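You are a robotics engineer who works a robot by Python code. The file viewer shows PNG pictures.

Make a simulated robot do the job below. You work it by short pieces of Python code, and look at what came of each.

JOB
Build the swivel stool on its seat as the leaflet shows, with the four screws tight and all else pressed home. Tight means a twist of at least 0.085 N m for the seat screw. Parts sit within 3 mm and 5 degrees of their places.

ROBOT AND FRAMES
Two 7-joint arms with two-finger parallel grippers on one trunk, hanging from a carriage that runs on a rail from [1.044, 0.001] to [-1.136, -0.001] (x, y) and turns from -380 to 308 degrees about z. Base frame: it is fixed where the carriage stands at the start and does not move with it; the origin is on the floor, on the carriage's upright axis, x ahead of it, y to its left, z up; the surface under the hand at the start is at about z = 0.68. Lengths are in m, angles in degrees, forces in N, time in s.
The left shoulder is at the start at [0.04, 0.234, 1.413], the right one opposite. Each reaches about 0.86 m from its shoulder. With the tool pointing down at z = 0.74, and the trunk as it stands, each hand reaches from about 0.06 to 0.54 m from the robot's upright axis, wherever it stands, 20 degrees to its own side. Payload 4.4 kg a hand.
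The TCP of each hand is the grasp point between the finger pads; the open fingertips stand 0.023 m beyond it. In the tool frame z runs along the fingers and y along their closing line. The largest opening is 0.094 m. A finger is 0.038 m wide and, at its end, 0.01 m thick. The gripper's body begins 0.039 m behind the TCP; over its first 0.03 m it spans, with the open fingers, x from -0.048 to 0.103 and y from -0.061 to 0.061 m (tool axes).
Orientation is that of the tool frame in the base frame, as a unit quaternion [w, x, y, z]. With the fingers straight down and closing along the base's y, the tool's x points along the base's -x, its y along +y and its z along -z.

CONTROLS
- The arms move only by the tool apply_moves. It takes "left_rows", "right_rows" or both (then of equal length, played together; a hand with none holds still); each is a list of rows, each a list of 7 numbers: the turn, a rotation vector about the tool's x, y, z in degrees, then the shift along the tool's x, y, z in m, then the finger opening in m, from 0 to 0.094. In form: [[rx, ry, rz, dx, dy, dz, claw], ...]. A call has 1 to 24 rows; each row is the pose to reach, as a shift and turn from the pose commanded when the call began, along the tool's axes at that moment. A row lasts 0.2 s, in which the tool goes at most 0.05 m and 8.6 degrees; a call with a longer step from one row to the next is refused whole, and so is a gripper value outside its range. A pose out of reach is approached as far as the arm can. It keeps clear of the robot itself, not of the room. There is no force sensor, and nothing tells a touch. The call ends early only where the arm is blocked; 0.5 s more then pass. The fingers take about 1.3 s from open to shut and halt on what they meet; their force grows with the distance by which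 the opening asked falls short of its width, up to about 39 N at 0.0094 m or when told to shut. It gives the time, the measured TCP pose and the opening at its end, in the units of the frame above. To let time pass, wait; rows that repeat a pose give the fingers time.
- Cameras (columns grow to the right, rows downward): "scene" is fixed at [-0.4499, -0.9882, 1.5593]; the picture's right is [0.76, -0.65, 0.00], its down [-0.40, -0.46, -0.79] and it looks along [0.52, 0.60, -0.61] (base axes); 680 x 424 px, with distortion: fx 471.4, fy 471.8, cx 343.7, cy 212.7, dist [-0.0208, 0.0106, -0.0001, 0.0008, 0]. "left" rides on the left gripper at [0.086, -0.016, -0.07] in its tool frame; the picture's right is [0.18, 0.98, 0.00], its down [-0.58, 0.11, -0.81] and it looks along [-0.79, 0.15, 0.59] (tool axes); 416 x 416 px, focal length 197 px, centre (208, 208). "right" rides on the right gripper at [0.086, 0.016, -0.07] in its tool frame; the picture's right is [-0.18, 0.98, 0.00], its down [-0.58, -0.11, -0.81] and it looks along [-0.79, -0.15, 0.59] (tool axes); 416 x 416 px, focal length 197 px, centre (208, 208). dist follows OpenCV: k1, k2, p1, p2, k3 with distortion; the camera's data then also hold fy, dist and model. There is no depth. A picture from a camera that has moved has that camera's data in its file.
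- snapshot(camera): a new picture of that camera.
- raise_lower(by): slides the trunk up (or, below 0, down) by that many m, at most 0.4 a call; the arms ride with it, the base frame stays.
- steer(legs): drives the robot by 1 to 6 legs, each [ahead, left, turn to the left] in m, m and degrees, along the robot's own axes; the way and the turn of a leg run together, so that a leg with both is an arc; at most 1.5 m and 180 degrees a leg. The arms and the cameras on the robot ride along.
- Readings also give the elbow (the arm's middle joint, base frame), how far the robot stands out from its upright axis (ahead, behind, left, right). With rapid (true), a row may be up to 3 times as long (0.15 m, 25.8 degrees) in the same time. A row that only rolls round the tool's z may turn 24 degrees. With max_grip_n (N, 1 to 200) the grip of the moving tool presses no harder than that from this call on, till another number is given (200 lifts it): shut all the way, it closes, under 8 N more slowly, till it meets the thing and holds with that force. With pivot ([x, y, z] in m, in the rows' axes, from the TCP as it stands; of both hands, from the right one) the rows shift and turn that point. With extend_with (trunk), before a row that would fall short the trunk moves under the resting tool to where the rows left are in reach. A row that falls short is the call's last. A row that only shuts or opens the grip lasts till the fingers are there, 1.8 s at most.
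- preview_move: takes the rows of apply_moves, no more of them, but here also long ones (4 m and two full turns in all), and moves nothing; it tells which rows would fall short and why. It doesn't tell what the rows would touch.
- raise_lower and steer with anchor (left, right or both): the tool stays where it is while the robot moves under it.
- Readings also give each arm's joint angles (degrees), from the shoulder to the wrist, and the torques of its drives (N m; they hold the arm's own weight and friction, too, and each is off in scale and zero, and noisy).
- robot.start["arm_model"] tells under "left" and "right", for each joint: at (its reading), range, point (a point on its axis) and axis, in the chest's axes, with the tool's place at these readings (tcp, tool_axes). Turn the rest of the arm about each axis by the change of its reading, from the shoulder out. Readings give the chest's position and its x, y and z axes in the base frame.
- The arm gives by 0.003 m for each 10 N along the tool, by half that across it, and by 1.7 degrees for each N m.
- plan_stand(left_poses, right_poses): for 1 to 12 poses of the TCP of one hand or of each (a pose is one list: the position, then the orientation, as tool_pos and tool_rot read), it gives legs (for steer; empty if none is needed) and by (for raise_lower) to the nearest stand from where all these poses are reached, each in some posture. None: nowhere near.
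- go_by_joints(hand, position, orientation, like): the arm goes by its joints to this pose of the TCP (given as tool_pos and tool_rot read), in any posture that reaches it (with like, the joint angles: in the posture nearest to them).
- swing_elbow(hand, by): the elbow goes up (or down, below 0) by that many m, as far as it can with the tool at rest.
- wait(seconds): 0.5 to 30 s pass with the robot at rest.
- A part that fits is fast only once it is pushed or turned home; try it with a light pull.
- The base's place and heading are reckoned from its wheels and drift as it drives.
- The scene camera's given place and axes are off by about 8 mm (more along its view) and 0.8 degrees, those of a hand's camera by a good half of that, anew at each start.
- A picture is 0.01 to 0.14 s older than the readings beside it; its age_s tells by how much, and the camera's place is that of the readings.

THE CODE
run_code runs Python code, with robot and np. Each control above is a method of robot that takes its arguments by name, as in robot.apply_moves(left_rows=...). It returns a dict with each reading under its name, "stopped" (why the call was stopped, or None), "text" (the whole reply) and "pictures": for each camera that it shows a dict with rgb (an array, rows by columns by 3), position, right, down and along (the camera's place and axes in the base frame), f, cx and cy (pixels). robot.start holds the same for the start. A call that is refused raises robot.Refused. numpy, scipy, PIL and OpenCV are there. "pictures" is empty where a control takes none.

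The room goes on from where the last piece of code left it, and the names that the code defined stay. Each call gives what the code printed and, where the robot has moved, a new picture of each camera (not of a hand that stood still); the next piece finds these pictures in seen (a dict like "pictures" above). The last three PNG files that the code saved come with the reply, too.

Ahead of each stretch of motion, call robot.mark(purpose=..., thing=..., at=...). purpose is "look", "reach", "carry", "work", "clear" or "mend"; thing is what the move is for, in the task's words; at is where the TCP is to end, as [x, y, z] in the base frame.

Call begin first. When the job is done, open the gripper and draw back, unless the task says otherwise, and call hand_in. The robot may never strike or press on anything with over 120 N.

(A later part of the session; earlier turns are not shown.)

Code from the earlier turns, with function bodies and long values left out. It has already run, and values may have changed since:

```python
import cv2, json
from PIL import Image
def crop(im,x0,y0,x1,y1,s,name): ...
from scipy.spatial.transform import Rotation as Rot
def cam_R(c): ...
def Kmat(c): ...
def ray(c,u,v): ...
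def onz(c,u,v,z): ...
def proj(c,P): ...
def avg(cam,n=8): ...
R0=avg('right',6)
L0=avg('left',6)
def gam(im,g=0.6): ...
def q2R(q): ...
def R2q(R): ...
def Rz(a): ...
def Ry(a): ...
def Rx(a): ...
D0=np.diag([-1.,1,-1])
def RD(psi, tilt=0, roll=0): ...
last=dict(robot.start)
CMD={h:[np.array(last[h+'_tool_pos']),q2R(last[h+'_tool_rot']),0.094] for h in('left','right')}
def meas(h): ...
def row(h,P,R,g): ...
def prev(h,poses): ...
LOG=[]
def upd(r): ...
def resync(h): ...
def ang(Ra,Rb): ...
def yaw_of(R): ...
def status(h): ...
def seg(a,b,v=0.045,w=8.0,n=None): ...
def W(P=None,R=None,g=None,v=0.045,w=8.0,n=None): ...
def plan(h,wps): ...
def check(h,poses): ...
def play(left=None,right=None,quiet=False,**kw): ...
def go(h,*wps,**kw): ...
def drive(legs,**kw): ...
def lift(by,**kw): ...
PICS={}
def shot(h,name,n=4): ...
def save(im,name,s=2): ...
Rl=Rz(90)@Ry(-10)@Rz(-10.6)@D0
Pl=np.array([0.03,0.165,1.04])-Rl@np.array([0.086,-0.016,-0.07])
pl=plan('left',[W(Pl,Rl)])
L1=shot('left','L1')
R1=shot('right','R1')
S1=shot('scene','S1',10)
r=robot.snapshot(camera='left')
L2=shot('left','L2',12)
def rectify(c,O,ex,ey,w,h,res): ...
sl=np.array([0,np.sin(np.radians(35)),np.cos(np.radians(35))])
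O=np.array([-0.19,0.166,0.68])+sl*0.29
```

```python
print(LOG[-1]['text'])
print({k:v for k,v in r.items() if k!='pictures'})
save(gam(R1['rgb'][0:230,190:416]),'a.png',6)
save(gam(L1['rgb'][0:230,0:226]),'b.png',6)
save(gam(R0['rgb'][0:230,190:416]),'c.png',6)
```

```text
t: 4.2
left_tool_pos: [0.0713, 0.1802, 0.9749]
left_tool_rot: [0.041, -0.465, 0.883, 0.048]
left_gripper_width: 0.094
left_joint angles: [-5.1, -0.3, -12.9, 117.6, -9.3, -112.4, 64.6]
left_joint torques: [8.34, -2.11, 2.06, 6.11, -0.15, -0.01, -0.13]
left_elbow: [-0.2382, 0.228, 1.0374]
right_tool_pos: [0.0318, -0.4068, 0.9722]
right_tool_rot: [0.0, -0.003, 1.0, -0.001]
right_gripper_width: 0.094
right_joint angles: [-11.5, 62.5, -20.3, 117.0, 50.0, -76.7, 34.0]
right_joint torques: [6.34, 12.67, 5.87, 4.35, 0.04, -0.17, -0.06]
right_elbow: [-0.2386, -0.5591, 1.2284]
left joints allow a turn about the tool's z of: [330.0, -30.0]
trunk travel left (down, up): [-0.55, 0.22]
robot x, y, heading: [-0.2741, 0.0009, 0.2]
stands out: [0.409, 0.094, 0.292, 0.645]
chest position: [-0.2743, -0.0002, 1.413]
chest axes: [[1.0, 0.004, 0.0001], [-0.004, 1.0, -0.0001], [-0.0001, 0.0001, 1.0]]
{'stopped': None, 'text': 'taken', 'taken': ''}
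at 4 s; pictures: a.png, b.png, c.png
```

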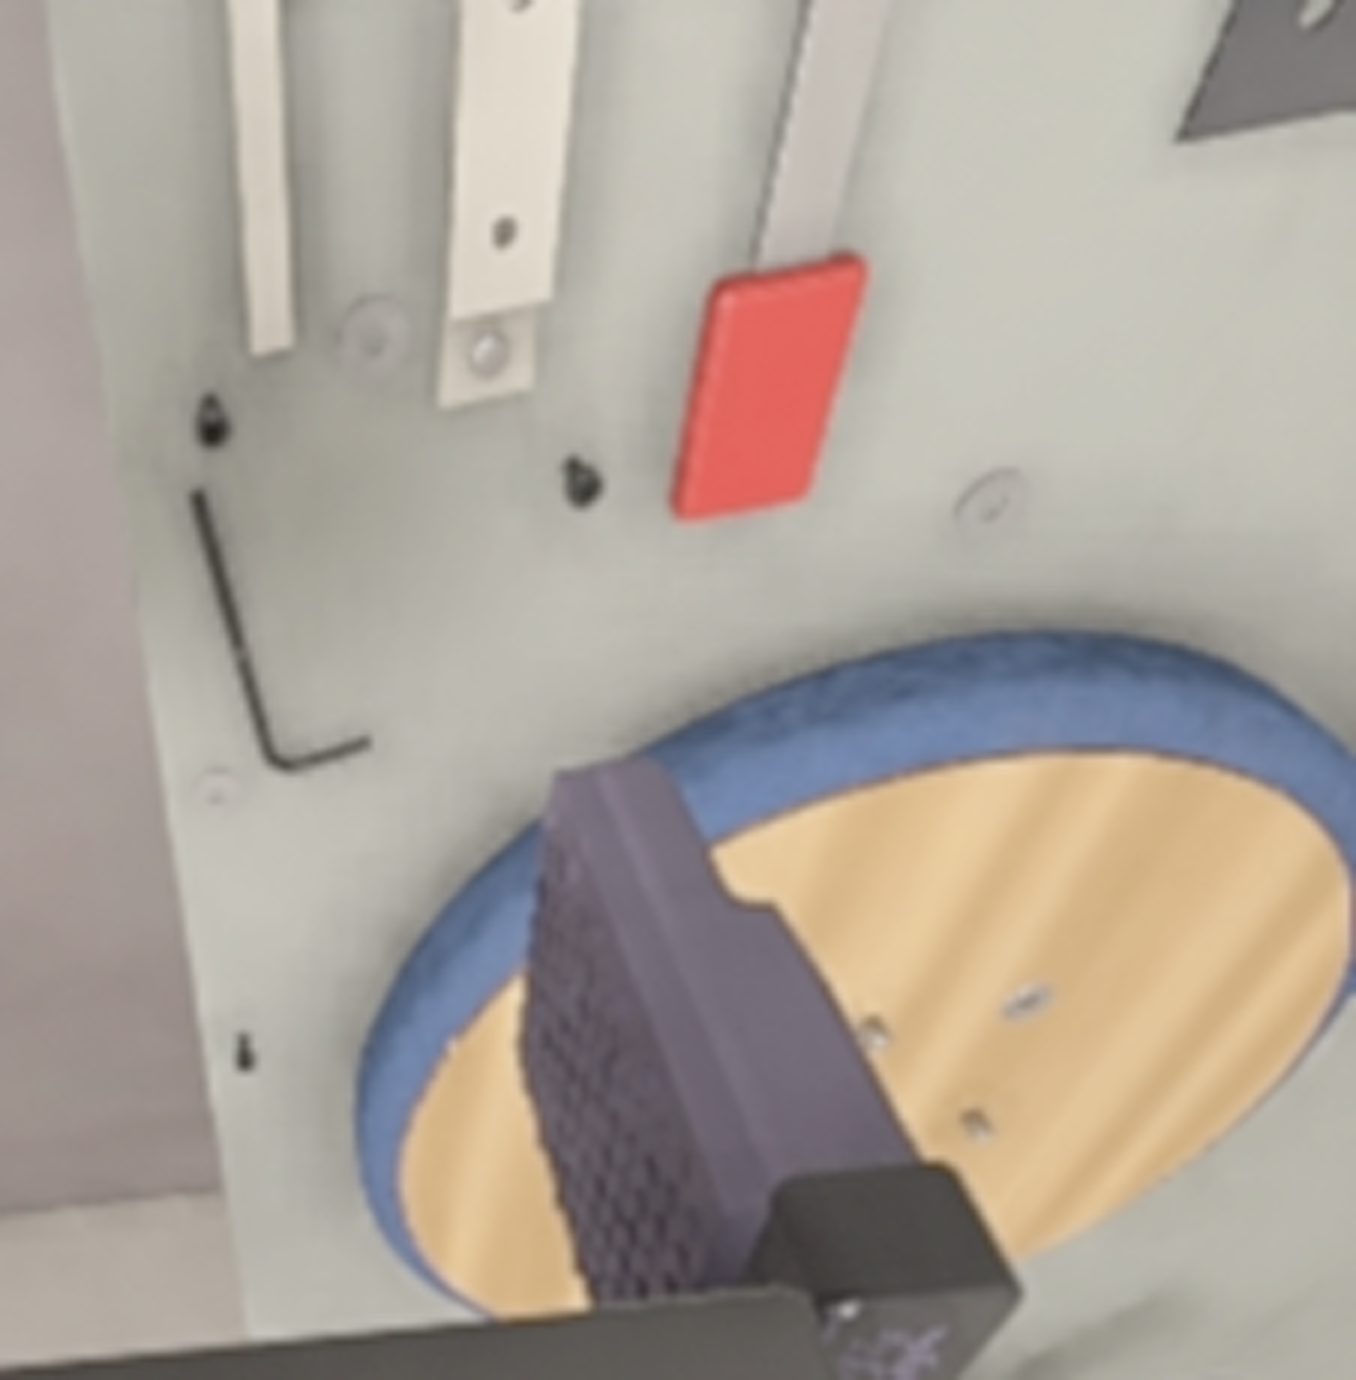

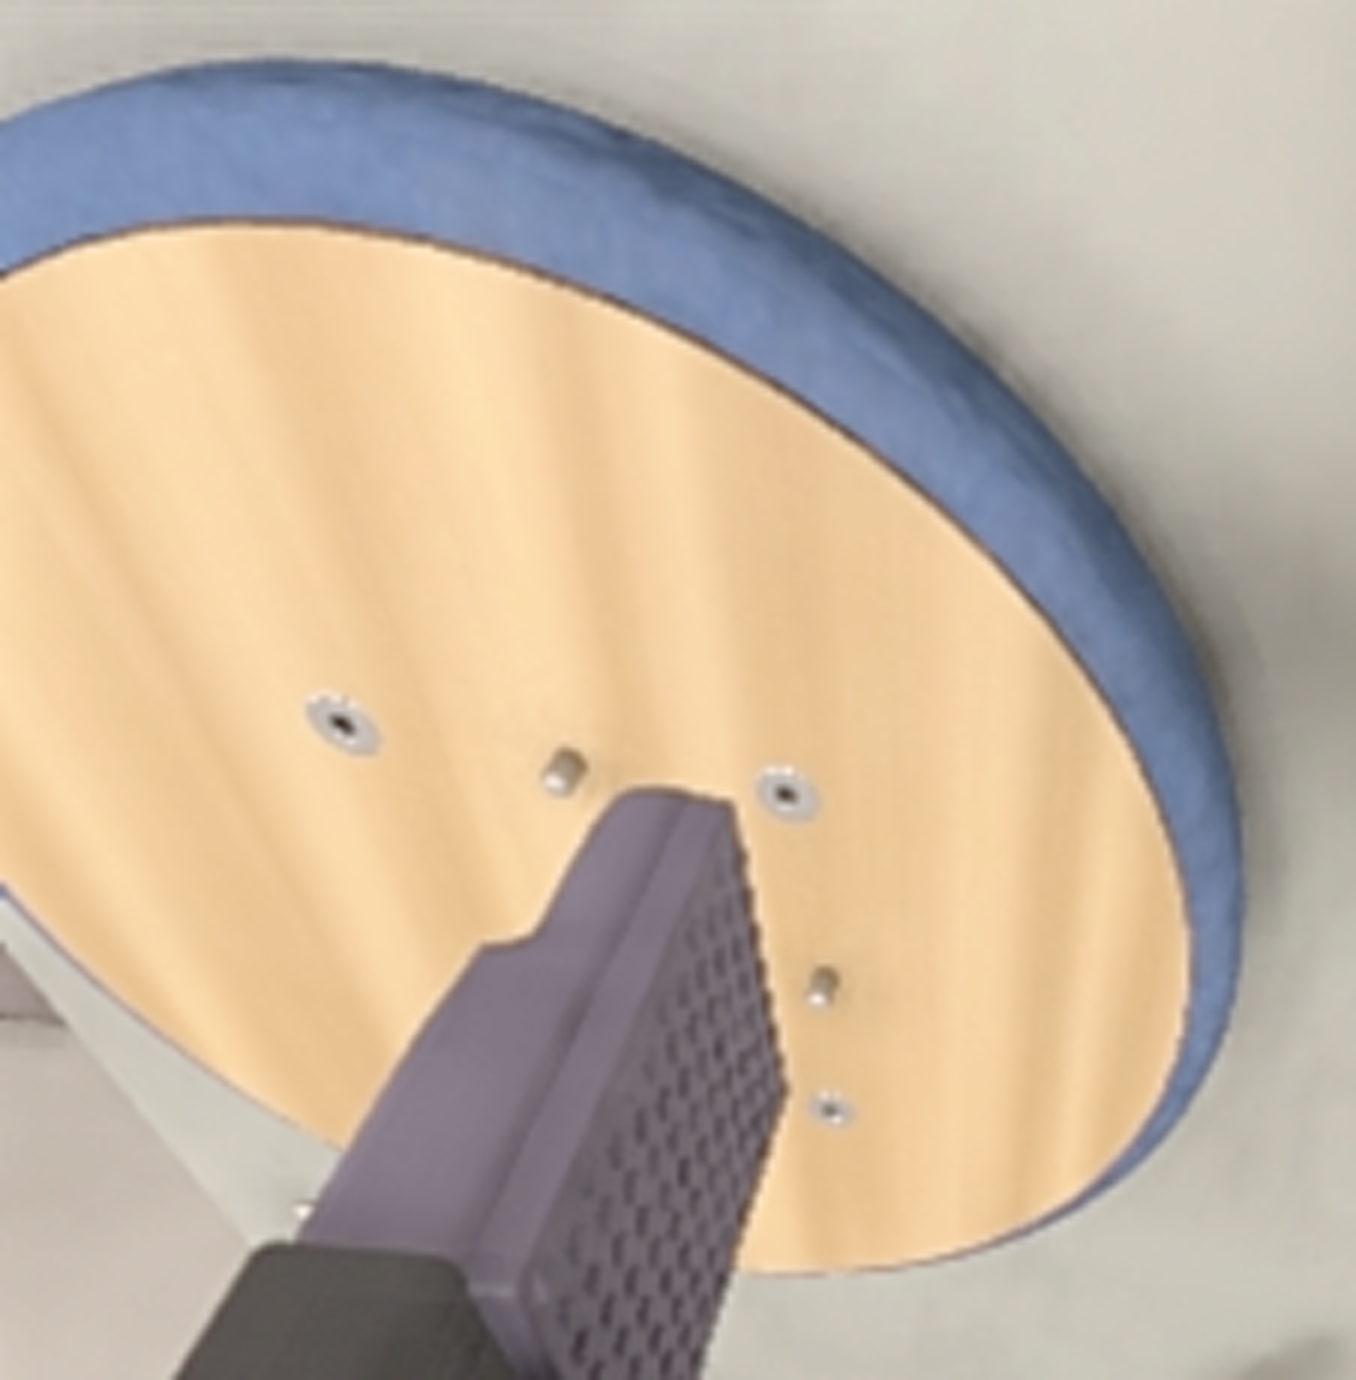

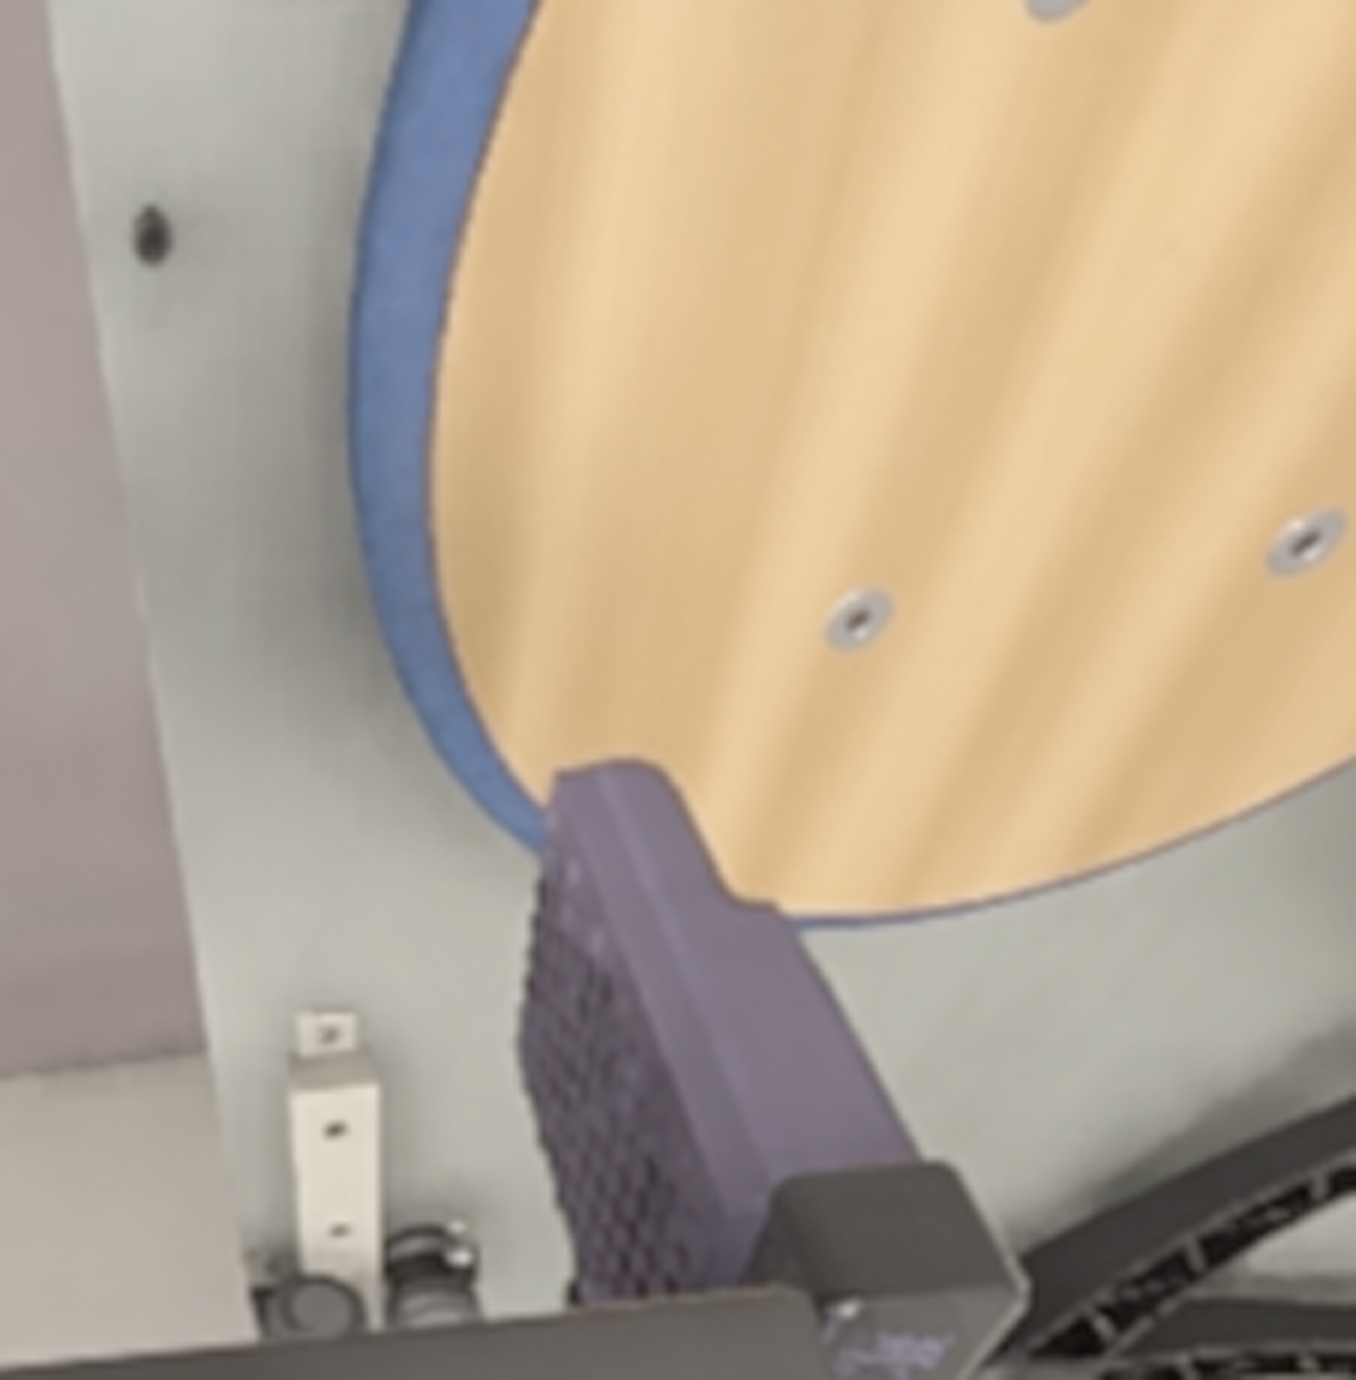

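```python
for k,c in PICS.items():
    if c['hand']!='scene':
        print(k,(c['R'].T@(c['position']-c['P'])).round(4),np.degrees(Rot.from_matrix(c['R'].T@cam_R(c)).as_rotvec()).round(2), c['position'])
def cp(x,y,s,x0=0,y0=0): return (x0+(x+0.5)/s-0.5,y0+(y+0.5)/s-0.5)
def tri(obs):
    A=np.zeros((3,3));b=np.zeros(3)
    for c,(u,v) in obs:
        d=ray(c,u,v);M=np.eye(3)-np.outer(d,d);A+=M;b+=M@c['position']
    X=np.linalg.solve(A,b); return X,[np.round(proj(c,X)[0]-uv,1) for c,uv in obs]
print('i4',tri([(L1,cp(786,793,6)),(R1,cp(1027,1000,6,190))]))
print('i1',tri([(L1,cp(830,1110,6)),(R0,cp(1305,541,6,190))]))
print('screw4 tip',tri([(R1,cp(243,1036,6,190)),(R0,cp(152,212,6,190))]))
for k,(x,y) in dict(plate_c=(1178,141),w2=(992,507),w3=(375,340),w4=(215,790),s2=(574,463),s3=(210,402),barR=(488,352),keyend=(197,494),keyshort=(369,742)).items():
    print(k,onz(R1,*cp(x,y,6,190),0.68).round(4))
```

```text
L0 [ 0.0871 -0.0153 -0.0706] [-44.73 -37.22  73.1 ] [ 0.361  -0.0362  1.0102]
R0 [ 0.0857  0.0158 -0.0705] [-39.06 -46.82  92.48] [ 0.2189 -0.3912  1.0422]
L1 [ 0.0871 -0.0167 -0.0707] [-44.65 -36.93  73.02] [ 0.0872 -0.0356  1.0095]
R1 [ 0.086   0.0164 -0.0699] [-38.88 -46.77  92.4 ] [-0.0542 -0.3907  1.0419]
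L2 [ 0.0859 -0.0158 -0.0681] [-44.66 -37.13  73.  ] [0.034  0.0927 1.0317]
i4 (array([ 0.28781279, -0.12236595,  0.72268968]), [array([ 0.4, -1.4]), array([-0.3,  1.1])])
i1 (array([ 0.40709409, -0.12229346,  0.72693191]), [array([-0.4, -1.4]), array([0.7, 1.9])])
screw4 tip (array([ 0.30165202, -0.39770991,  0.67148023]), [array([ 0.4, -0. ]), array([-0.6,  0.1])])
plate_c [ 0.0559 -0.1648  0.68  ]
w2 [ 0.1309 -0.1752  0.68  ]
w3 [ 0.0611 -0.3441  0.68  ]
w4 [ 0.179  -0.3975  0.68  ]
s2 [ 0.0987 -0.2911  0.68  ]
s3 [ 0.067  -0.3866  0.68  ]
barR [ 0.0688 -0.3159  0.68  ]
keyend [ 0.088  -0.3926  0.68  ]
keyshort [ 0.1707 -0.3462  0.68  ]
at 4 s; pictures: none, as the robot has not moved
```

```python
def nomHE(h):
    s=-1 if h=='left' else 1
    t=np.array([0.086,0.016*s,-0.07]); a=np.array([-0.086,-0.016*s,0]); a/=np.linalg.norm(a)
    el=np.arcsin(0.5905); al=a*np.cos(el)+np.array([0,0,np.sin(el)])
    dn=a*np.sin(el)-np.array([0,0,np.cos(el)]); rt=np.cross(dn,al)
    return t,np.array([rt,dn,al]).T
def tcp_from(c):
    t,Rc=nomHE(c['hand']); U,_,Vt=np.linalg.svd(cam_R(c)); R=(U@Vt)@Rc.T; return c['position']-R@t,R
def shot(h,name,n=4):
    c=avg(h,n); c['hand']=h
    if h!='scene':
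        c['P'],c['R']=meas(h); c['Pc'],c['Rc']=CMD[h][0].copy(),CMD[h][1].copy(); c['g']=last[h+'_gripper_width']; c['q']=last[h+'_joint angles']
        P,R=tcp_from(c); print(name,'cam-derived TCP - cmd',((P-c['Pc'])*1000).round(1),np.degrees(Rot.from_matrix(R@c['Rc'].T).as_rotvec()).round(2))
    PICS[name]=c; return c
robot.mark(purpose='reach',thing='plate',at=[-0.025,-0.094,0.715])
pl=plan('left',[W([-0.025,-0.105,0.83],RD(95),0.08)]); print(len(pl),check('left',pl+[(np.array([-0.025,-0.094,0.715]),RD(95),0.08)]))
play(left=pl)
L3=shot('left','L3',6); save(gam(L3['rgb'][0:250]),'a.png',3)
```

```text
8 every row is in reach
left t 7.0 P [-0.0266 -0.1059  0.8308] err mm [-1.6 -0.9  0.8] rot err [0.   0.   0.19] g 0.08
   q [-1.4, -9.6, -50.8, 79.2, -7.0, -85.8, 146.6] tau [5.94, -9.99, 0.76, 6.3, 0.06, 0.06, -0.07] elbow [-0.2235, 0.1479, 1.0479]
L3 cam-derived TCP - cmd [-0.9 -1.6  1.5] [-0.14  0.16  0.38]
at 7 s; pictures: scene, left, a.png
```

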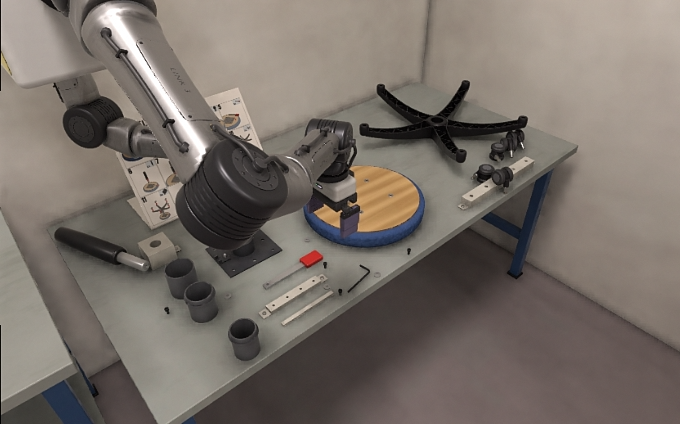

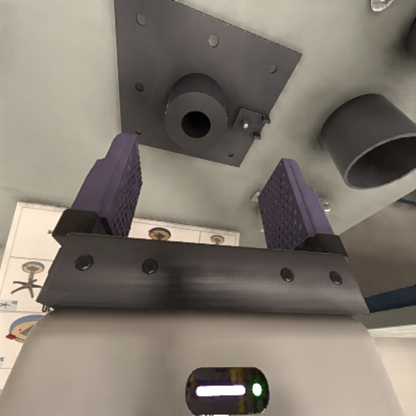

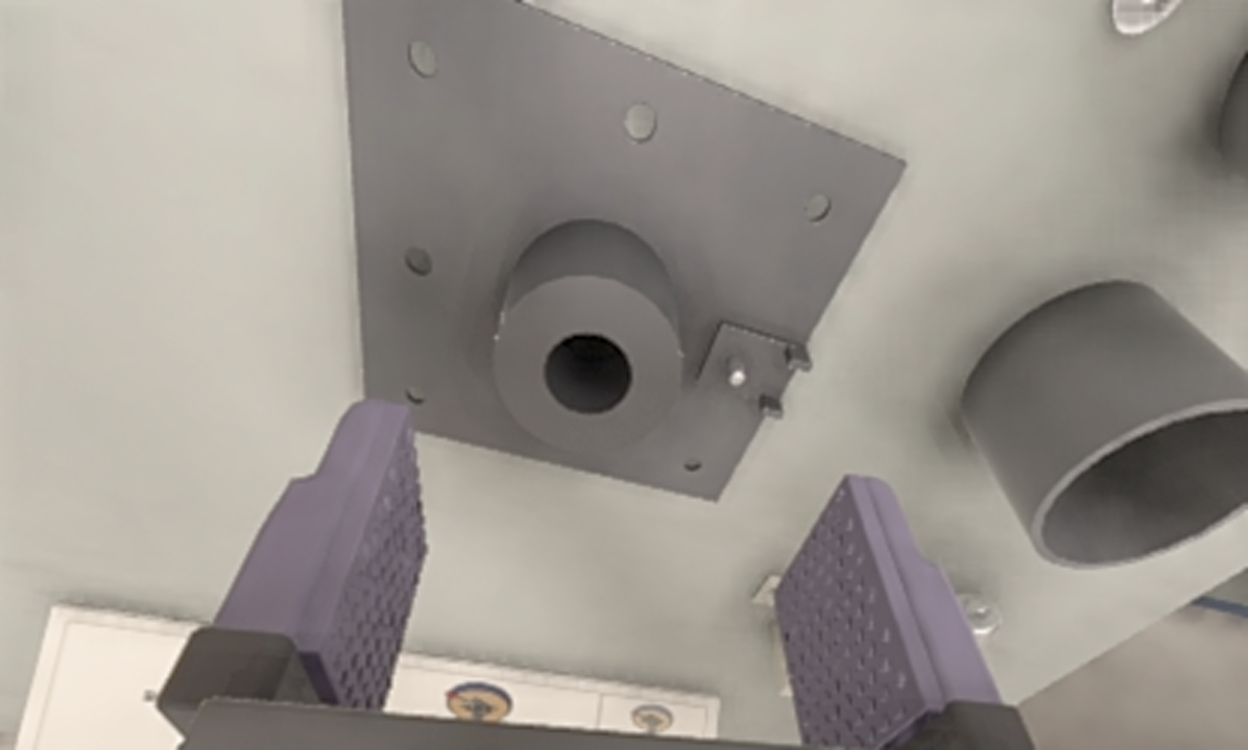

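```python
from scipy.optimize import least_squares
from scipy import ndimage as ndi
def top(c,x,y,z,half,n=900,name=None,g=0.7,step=None,marks=(),stretch=False):
    res=2*half/n
    im=rectify(c,[x-half,y+half,z],[1,0,0],[0,-1,0],2*half-1e-9,2*half-1e-9,res)
    im=gam(im,g).copy()
    if stretch:
        lo,hi=np.percentile(im[im.sum(2)>0],[0.5,99.5]); im=np.clip((im.astype(float)-lo)/(hi-lo)*255,0,255).astype(np.uint8)
    step=step or (0.02 if half>0.06 else 0.01 if half>0.025 else 0.005 if half>0.011 else 0.002)
    for X in np.arange(np.ceil((x-half)/step),np.floor((x+half)/step)+1)*step:
        u=int(round((X-x+half)/res)); cv2.line(im,(u,0),(u,10),(255,255,0),1); cv2.putText(im,'%.0f'%(X*1000),(u-14,24),0,0.4,(255,255,0),1)
        for Y in np.arange(np.ceil((y-half)/step),np.floor((y+half)/step)+1)*step:
            v=int(round((y+half-Y)/res)); cv2.circle(im,(u,v),1,(255,255,0),-1)
    for Y in np.arange(np.ceil((y-half)/step),np.floor((y+half)/step)+1)*step:
        v=int(round((y+half-Y)/res)); cv2.putText(im,'%.0f'%(Y*1000),(2,v+4),0,0.4,(255,255,0),1)
    for m in marks:
        u,v=(m[0]-x+half)/res,(y+half-m[1])/res
        cv2.circle(im,(int(u*16),int(v*16)),int(m[2]/res*16),(255,0,0),1,cv2.LINE_AA,4)
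    if name: Image.fromarray(im).save(name)
    return im
def sample(c,P,img=None):
    P=np.array(P,float); sh=P.shape[:-1]
    uv=proj(c,P.reshape(-1,3))
    if img is None: img=c['rgb'].astype(float).mean(2)
    return ndi.map_coordinates(img,[uv[:,1],uv[:,0]],order=3,mode='nearest').reshape(sh)
def circ(c,x,y,z,r,dr=0.002,sign=0,a0=0,a1=360,fixr=False,it=3,img=None,n=48,verbose=False):
    # edge-based circle fit on the plane z; sign +1: brighter outside, -1: darker outside
    th=np.radians(np.linspace(a0,a1,n,endpoint=False))
    for i in range(it):
        rr=r+np.linspace(-dr,dr,41)
        P=np.stack([x+np.outer(np.cos(th),rr),y+np.outer(np.sin(th),rr),np.full((n,41),z)],-1)
        I=sample(c,P,img); G=np.gradient(ndi.gaussian_filter1d(I,1.0,axis=1,mode='nearest'),axis=1)
        G=np.abs(G) if sign==0 else G*sign
        k=G[:,1:-1].argmax(1)+1; w=G[np.arange(n),k]
        gm,gp=G[np.arange(n),k-1],G[np.arange(n),k+1]
        off=np.clip(0.5*(gm-gp)/(gm-2*w+gp-1e-9),-1,1)
        re=rr[k]+off*(rr[1]-rr[0]); ex,ey=x+re*np.cos(th),y+re*np.sin(th)
        ww=np.clip(w/np.percentile(w,70),0,1)
        f=lambda p:(np.hypot(ex-p[0],ey-p[1])-(r if fixr else p[2]))*1000*ww
        s=least_squares(f,[x,y,r],loss='cauchy',f_scale=0.15,x_scale=1e-3); x,y=s.x[:2]
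        if not fixr: r=s.x[2]
    res=np.median(np.abs(s.fun))
    if verbose: print('circle %.4f %.4f r %.4f res %.2f'%(x,y,r,res))
    return np.array([x,y,r,res])
top(L3,-0.025,-0.094,0.683,0.11,1100,'a.png')
top(L3,-0.025,-0.094,0.72,0.05,800,'b.png')
```

```text
at 7 s; pictures: a.png, b.png
```

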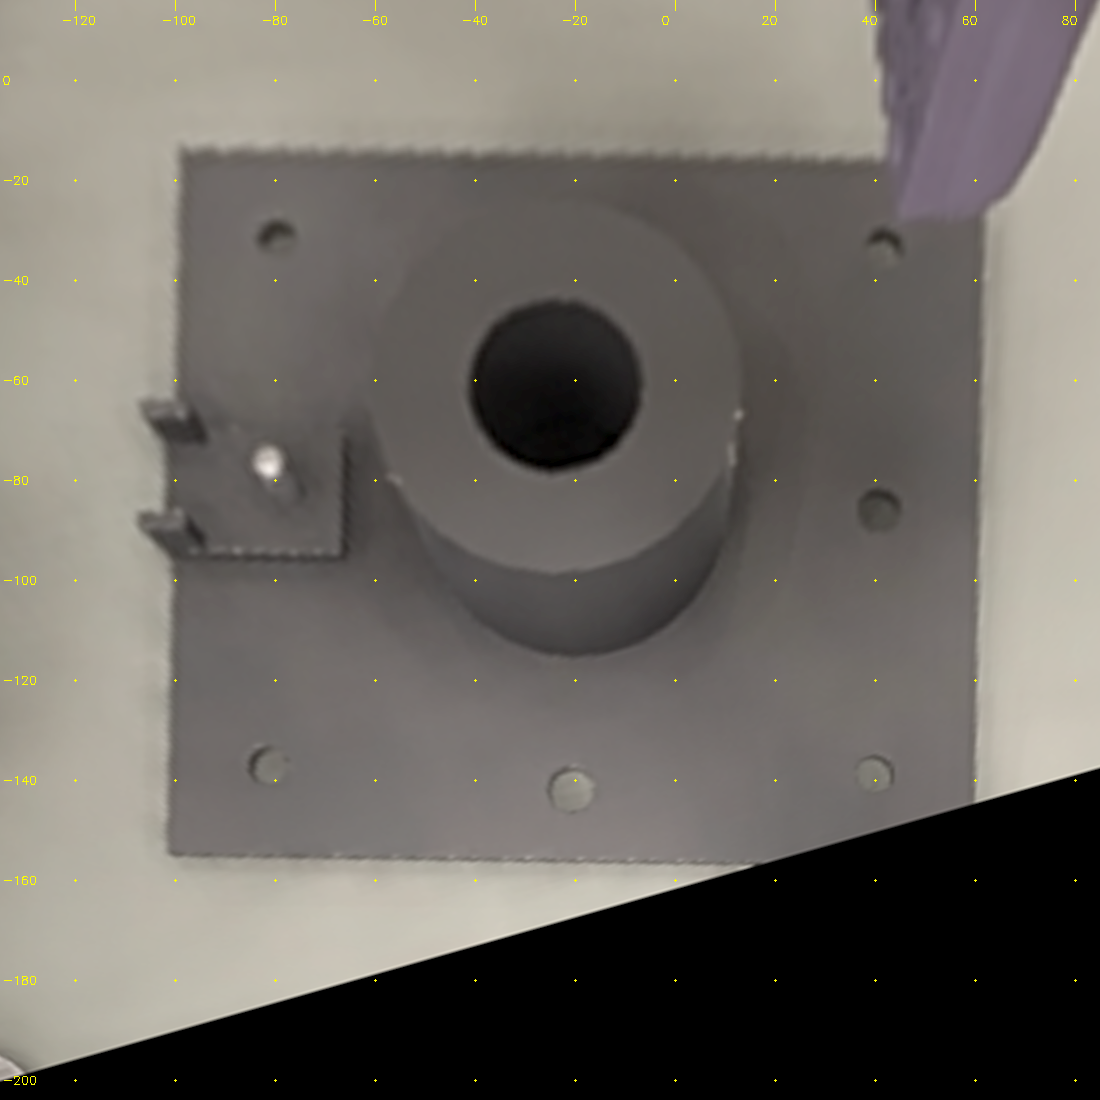

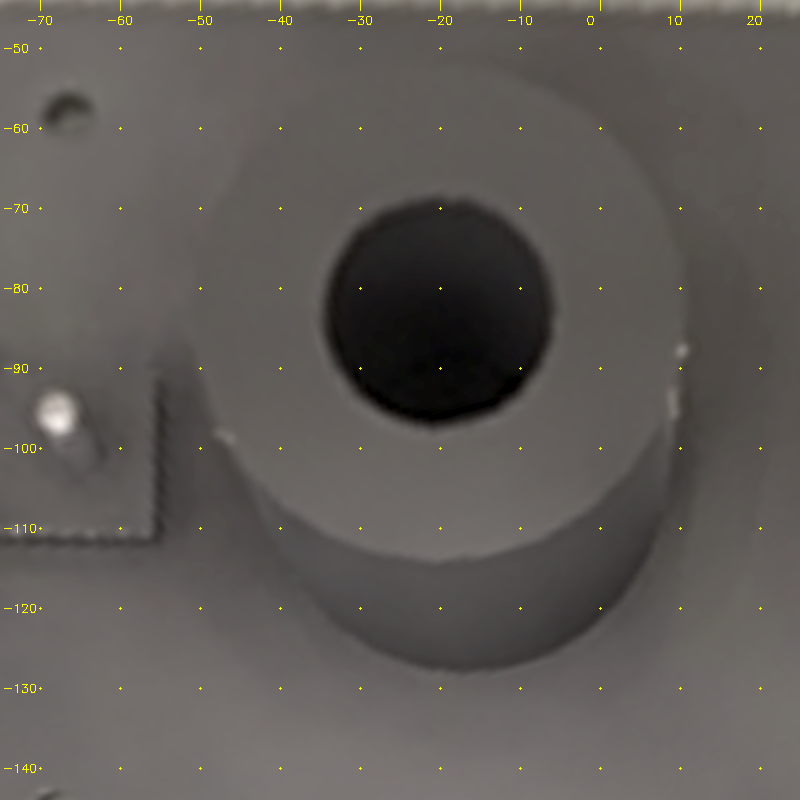

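```python
def toolcam(h,he=None):
    t,Rc=he or nomHE(h); return dict(position=t,right=Rc[:,0],down=Rc[:,1],along=Rc[:,2],f=197.2,cx=208.,cy=208.)
def zoom(c,x0,y0,x1,y1,s,name=None,pts=(),g=0.6,step=10):
    im=cv2.resize(gam(c['rgb'][y0:y1,x0:x1],g),None,fx=s,fy=s,interpolation=cv2.INTER_CUBIC)
    for X in range(-(-x0//step)*step,x1,step):
        u=int((X-x0+0.5)*s-0.5); cv2.line(im,(u,0),(u,8),(255,255,0),1); cv2.putText(im,str(X),(u-12,20),0,0.4,(255,255,0),1)
        for Y in range(-(-y0//step)*step,y1,step): cv2.circle(im,(u,int((Y-y0+0.5)*s-0.5)),1,(255,255,0),-1)
    for Y in range(-(-y0//step)*step,y1,step):
        v=int((Y-y0+0.5)*s-0.5); cv2.putText(im,str(Y),(2,v+4),0,0.4,(255,255,0),1)
    for u,v in pts: cv2.drawMarker(im,(int(round((u-x0+0.5)*s-0.5)),int(round((v-y0+0.5)*s-0.5))),(255,0,0),cv2.MARKER_CROSS,9,1)
    if name: Image.fromarray(im).save(name)
    return im
def fpts(g): return [(sx*0.019,sy*g/2,0.023) for sy in(-1,1) for sx in(1,-1)]
zoom(L1,60,115,350,260,5,'a.png',proj(toolcam('left'),fpts(0.094)))
zoom(L3,60,115,350,260,5,'b.png',proj(toolcam('left'),fpts(0.08)))
zoom(R1,60,115,350,260,5,'c.png',proj(toolcam('right'),fpts(0.094)))
print(proj(toolcam('left'),fpts(0.094)),proj(toolcam('right'),fpts(0.094)))
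```

```text
[[126.58224097 132.72728275]
 [134.69382685 182.25818513]
 [291.47025161 158.68301007]
 [265.12042627 198.25061018]] [[124.52974839 158.68301007]
 [150.87957373 198.25061018]
 [289.41775903 132.72728275]
 [281.30617315 182.25818513]]
at 7 s; pictures: a.png, b.png, c.png
```

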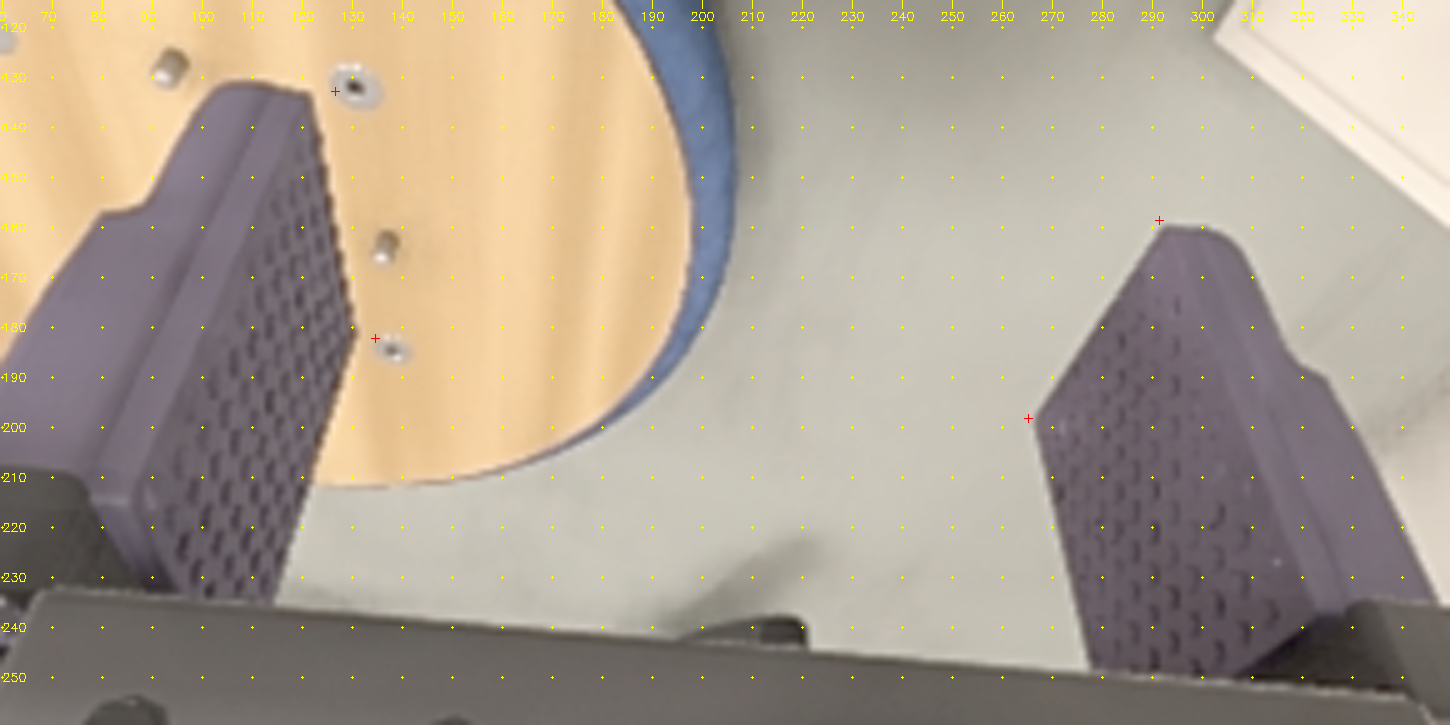

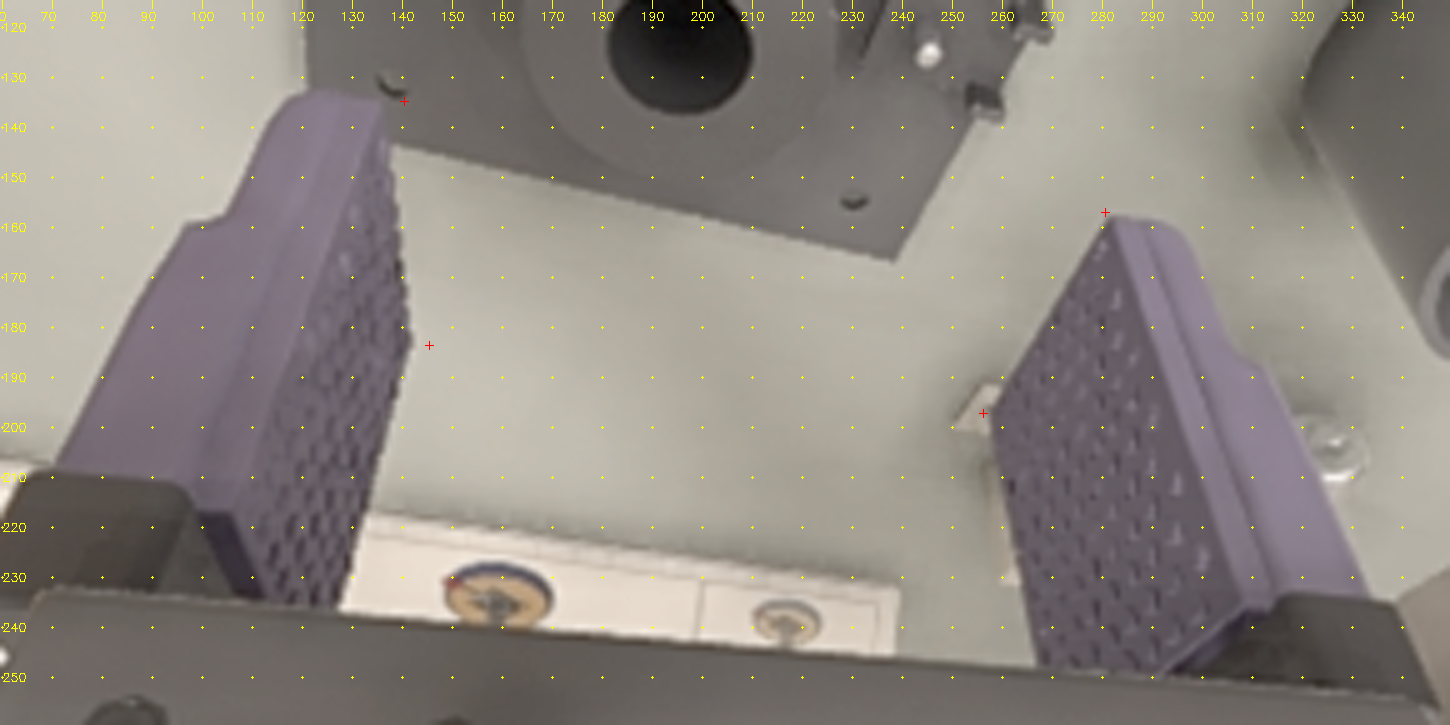

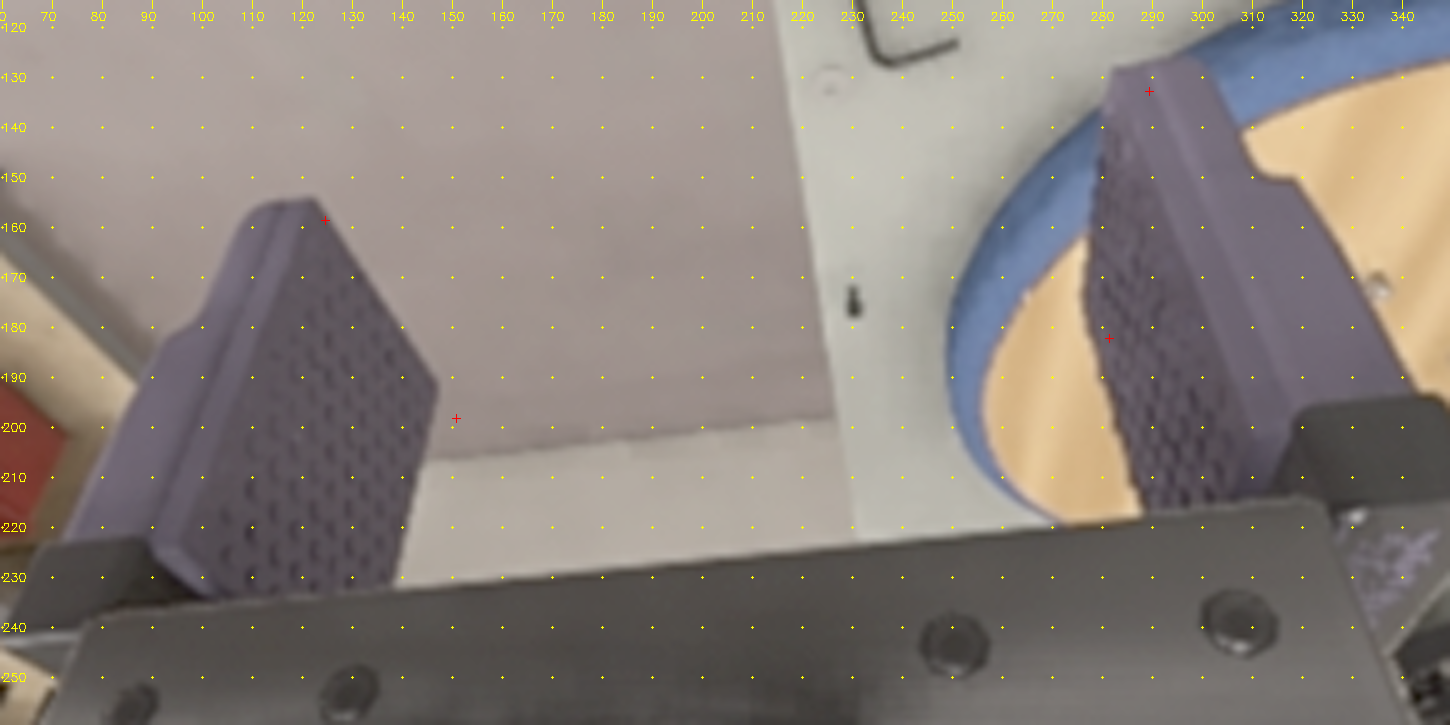

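```python
go('left',W([-0.0187,-0.0842,0.765],RD(94.5),0.076),W([-0.0187,-0.0842,0.717],v=0.025))
L4=shot('left','L4',6); save(gam(L4['rgb'][0:260]),'a.png',3)
top(L4,-0.025,-0.094,0.684,0.11,1100,'b.png')
```

```text
left t 8.8 P [-0.0197 -0.0862  0.7159] err mm [-1.  -2.  -1.1] rot err [-0.08  0.08  0.2 ] g 0.0765
   q [9.0, -8.8, -61.0, 51.1, 4.4, -63.2, 153.8] tau [7.65, -9.01, 2.18, 5.33, 0.02, 0.06, 0.02] elbow [-0.1614, 0.1513, 1.0541]
L4 cam-derived TCP - cmd [-1.3 -1.9  1.7] [-0.18  0.14  0.34]
at 9 s; pictures: scene, left, a.png, b.png
```

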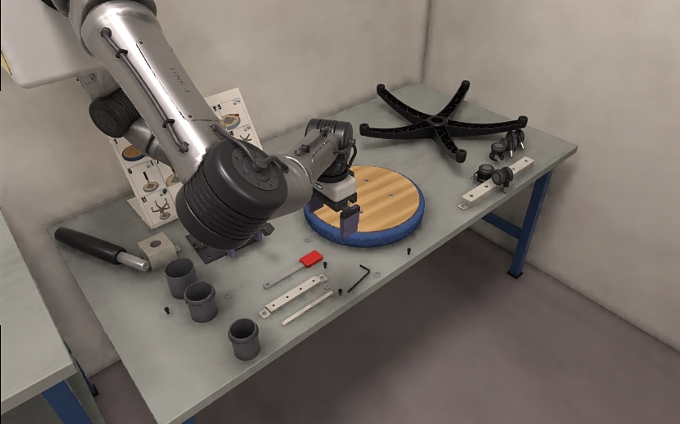

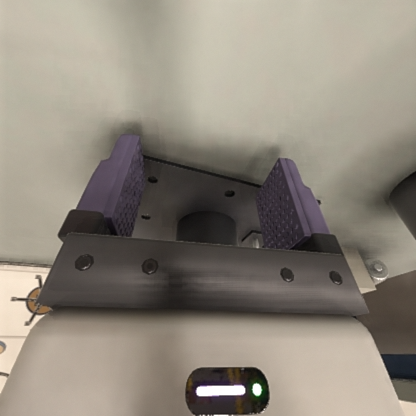

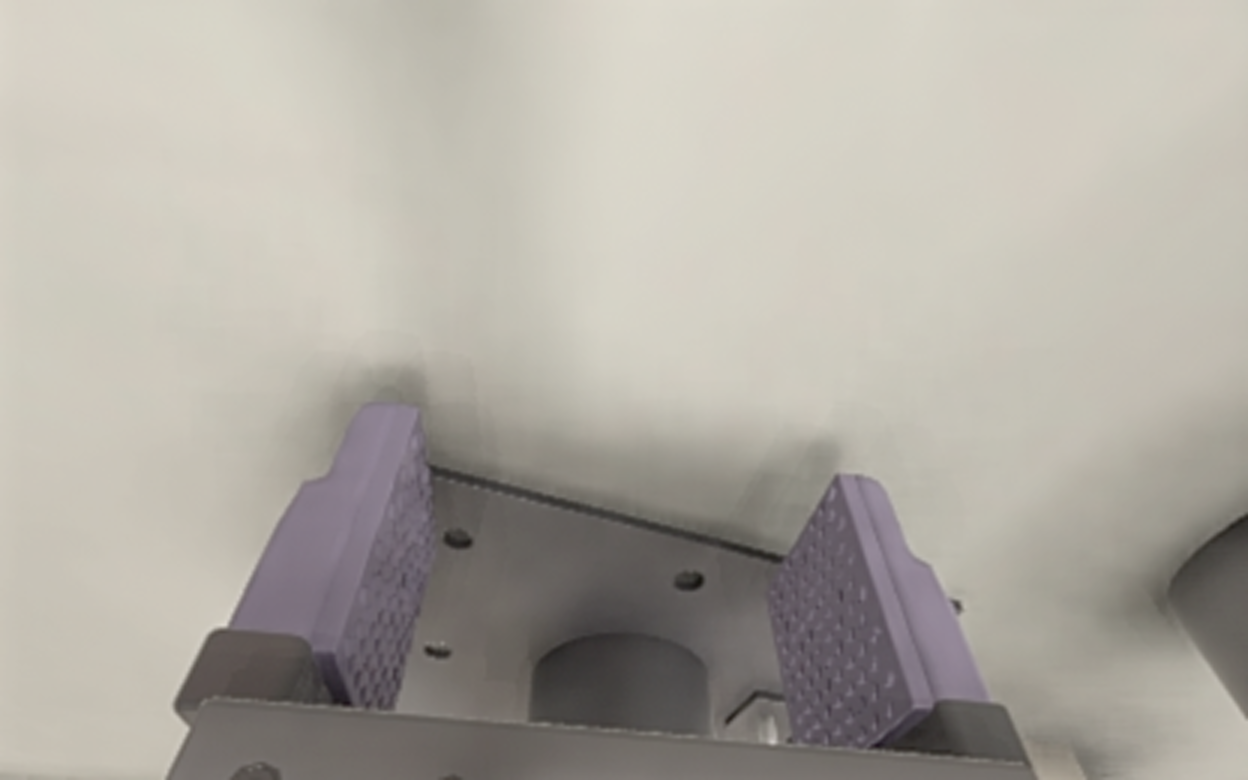

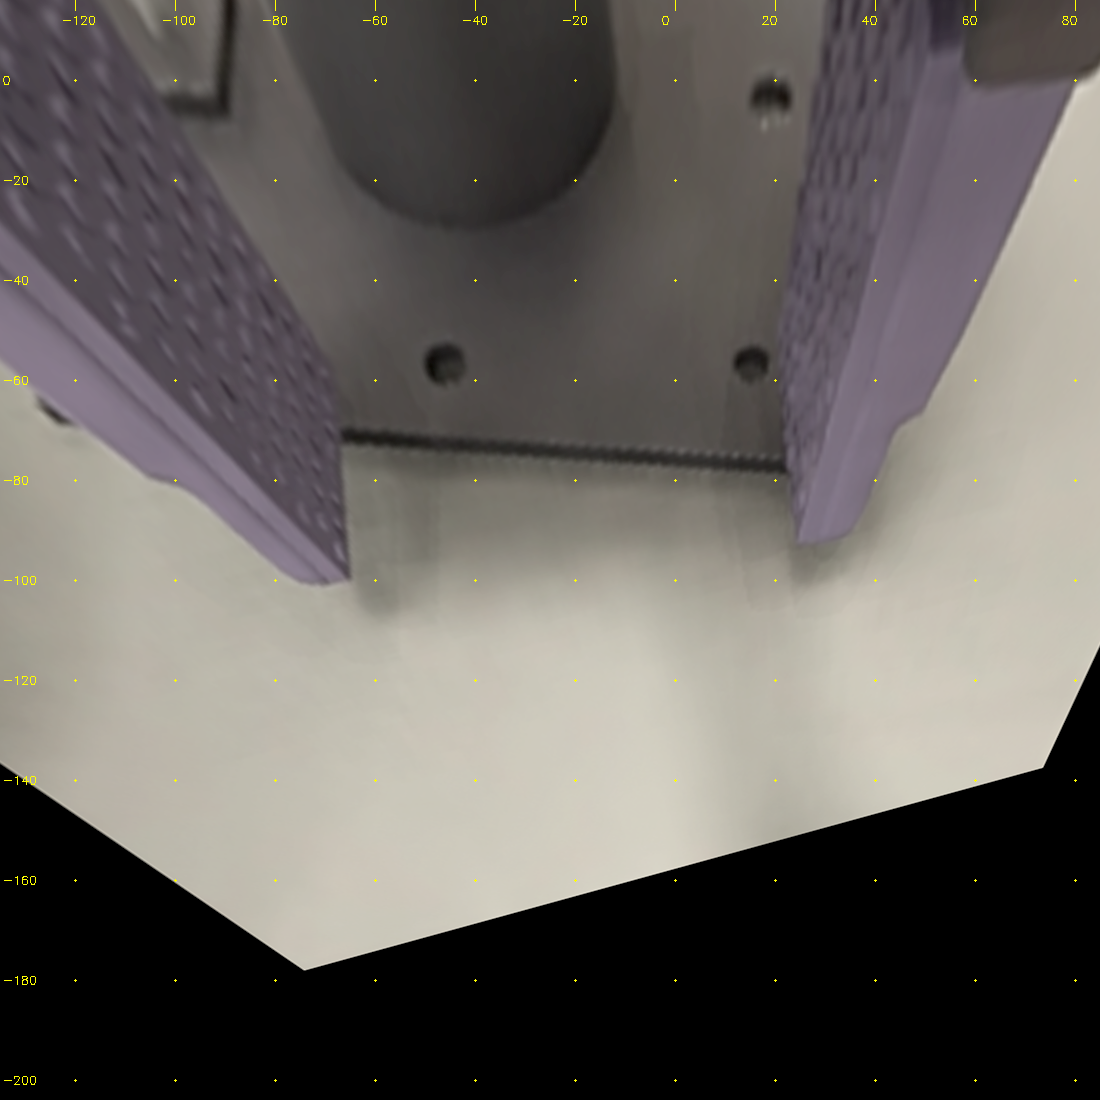

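```python
print(LOG[-1]['text'])
S2=shot('scene','S2',8)
a=zoom(S1,130,200,330,330,6); b=zoom(S2,130,200,330,330,6)
Image.fromarray(np.vstack([a,b])).save('a.png')
a=top(L3,-0.1,0.0,0.68,0.25,750,step=0.05); b=top(L4,-0.1,0.0,0.68,0.25,750,step=0.05)
Image.fromarray(np.hstack([a,b])).save('b.png')
print(L3['position'],L4['position'],L4['age_s'])
```

```text
t: 8.8
left_tool_pos: [-0.0197, -0.0862, 0.7159]
left_tool_rot: [0.001, 0.736, -0.678, 0.0]
left_gripper_width: 0.0765
left_joint angles: [9.0, -8.8, -61.0, 51.1, 4.4, -63.2, 153.8]
left_joint torques: [7.65, -9.01, 2.18, 5.33, 0.02, 0.06, 0.02]
left_elbow: [-0.1614, 0.1513, 1.0541]
right_tool_pos: [0.0317, -0.4066, 0.9721]
right_tool_rot: [0.0, -0.003, 1.0, -0.001]
right_gripper_width: 0.094
right_joint angles: [-11.5, 62.4, -20.3, 116.9, 49.9, -76.7, 34.0]
right_joint torques: [5.88, 13.14, 6.0, 4.26, 0.07, -0.13, -0.05]
right_elbow: [-0.2386, -0.5591, 1.2284]
left joints allow a turn about the tool's z of: [360.0, -10.0]
trunk travel left (down, up): [-0.55, 0.22]
robot x, y, heading: [-0.2741, 0.0009, 0.2]
stands out: [0.358, 0.094, 0.3, 0.645]
chest position: [-0.2744, -0.0001, 1.4134]
chest axes: [[1.0, 0.004, 0.0], [-0.004, 1.0, 0.0], [0.0, 0.0, 1.0]]
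[-0.0017 -0.1905  0.9016] [ 0.0034 -0.1702  0.7889] 0.035
at 9 s; pictures: a.png, b.png
```

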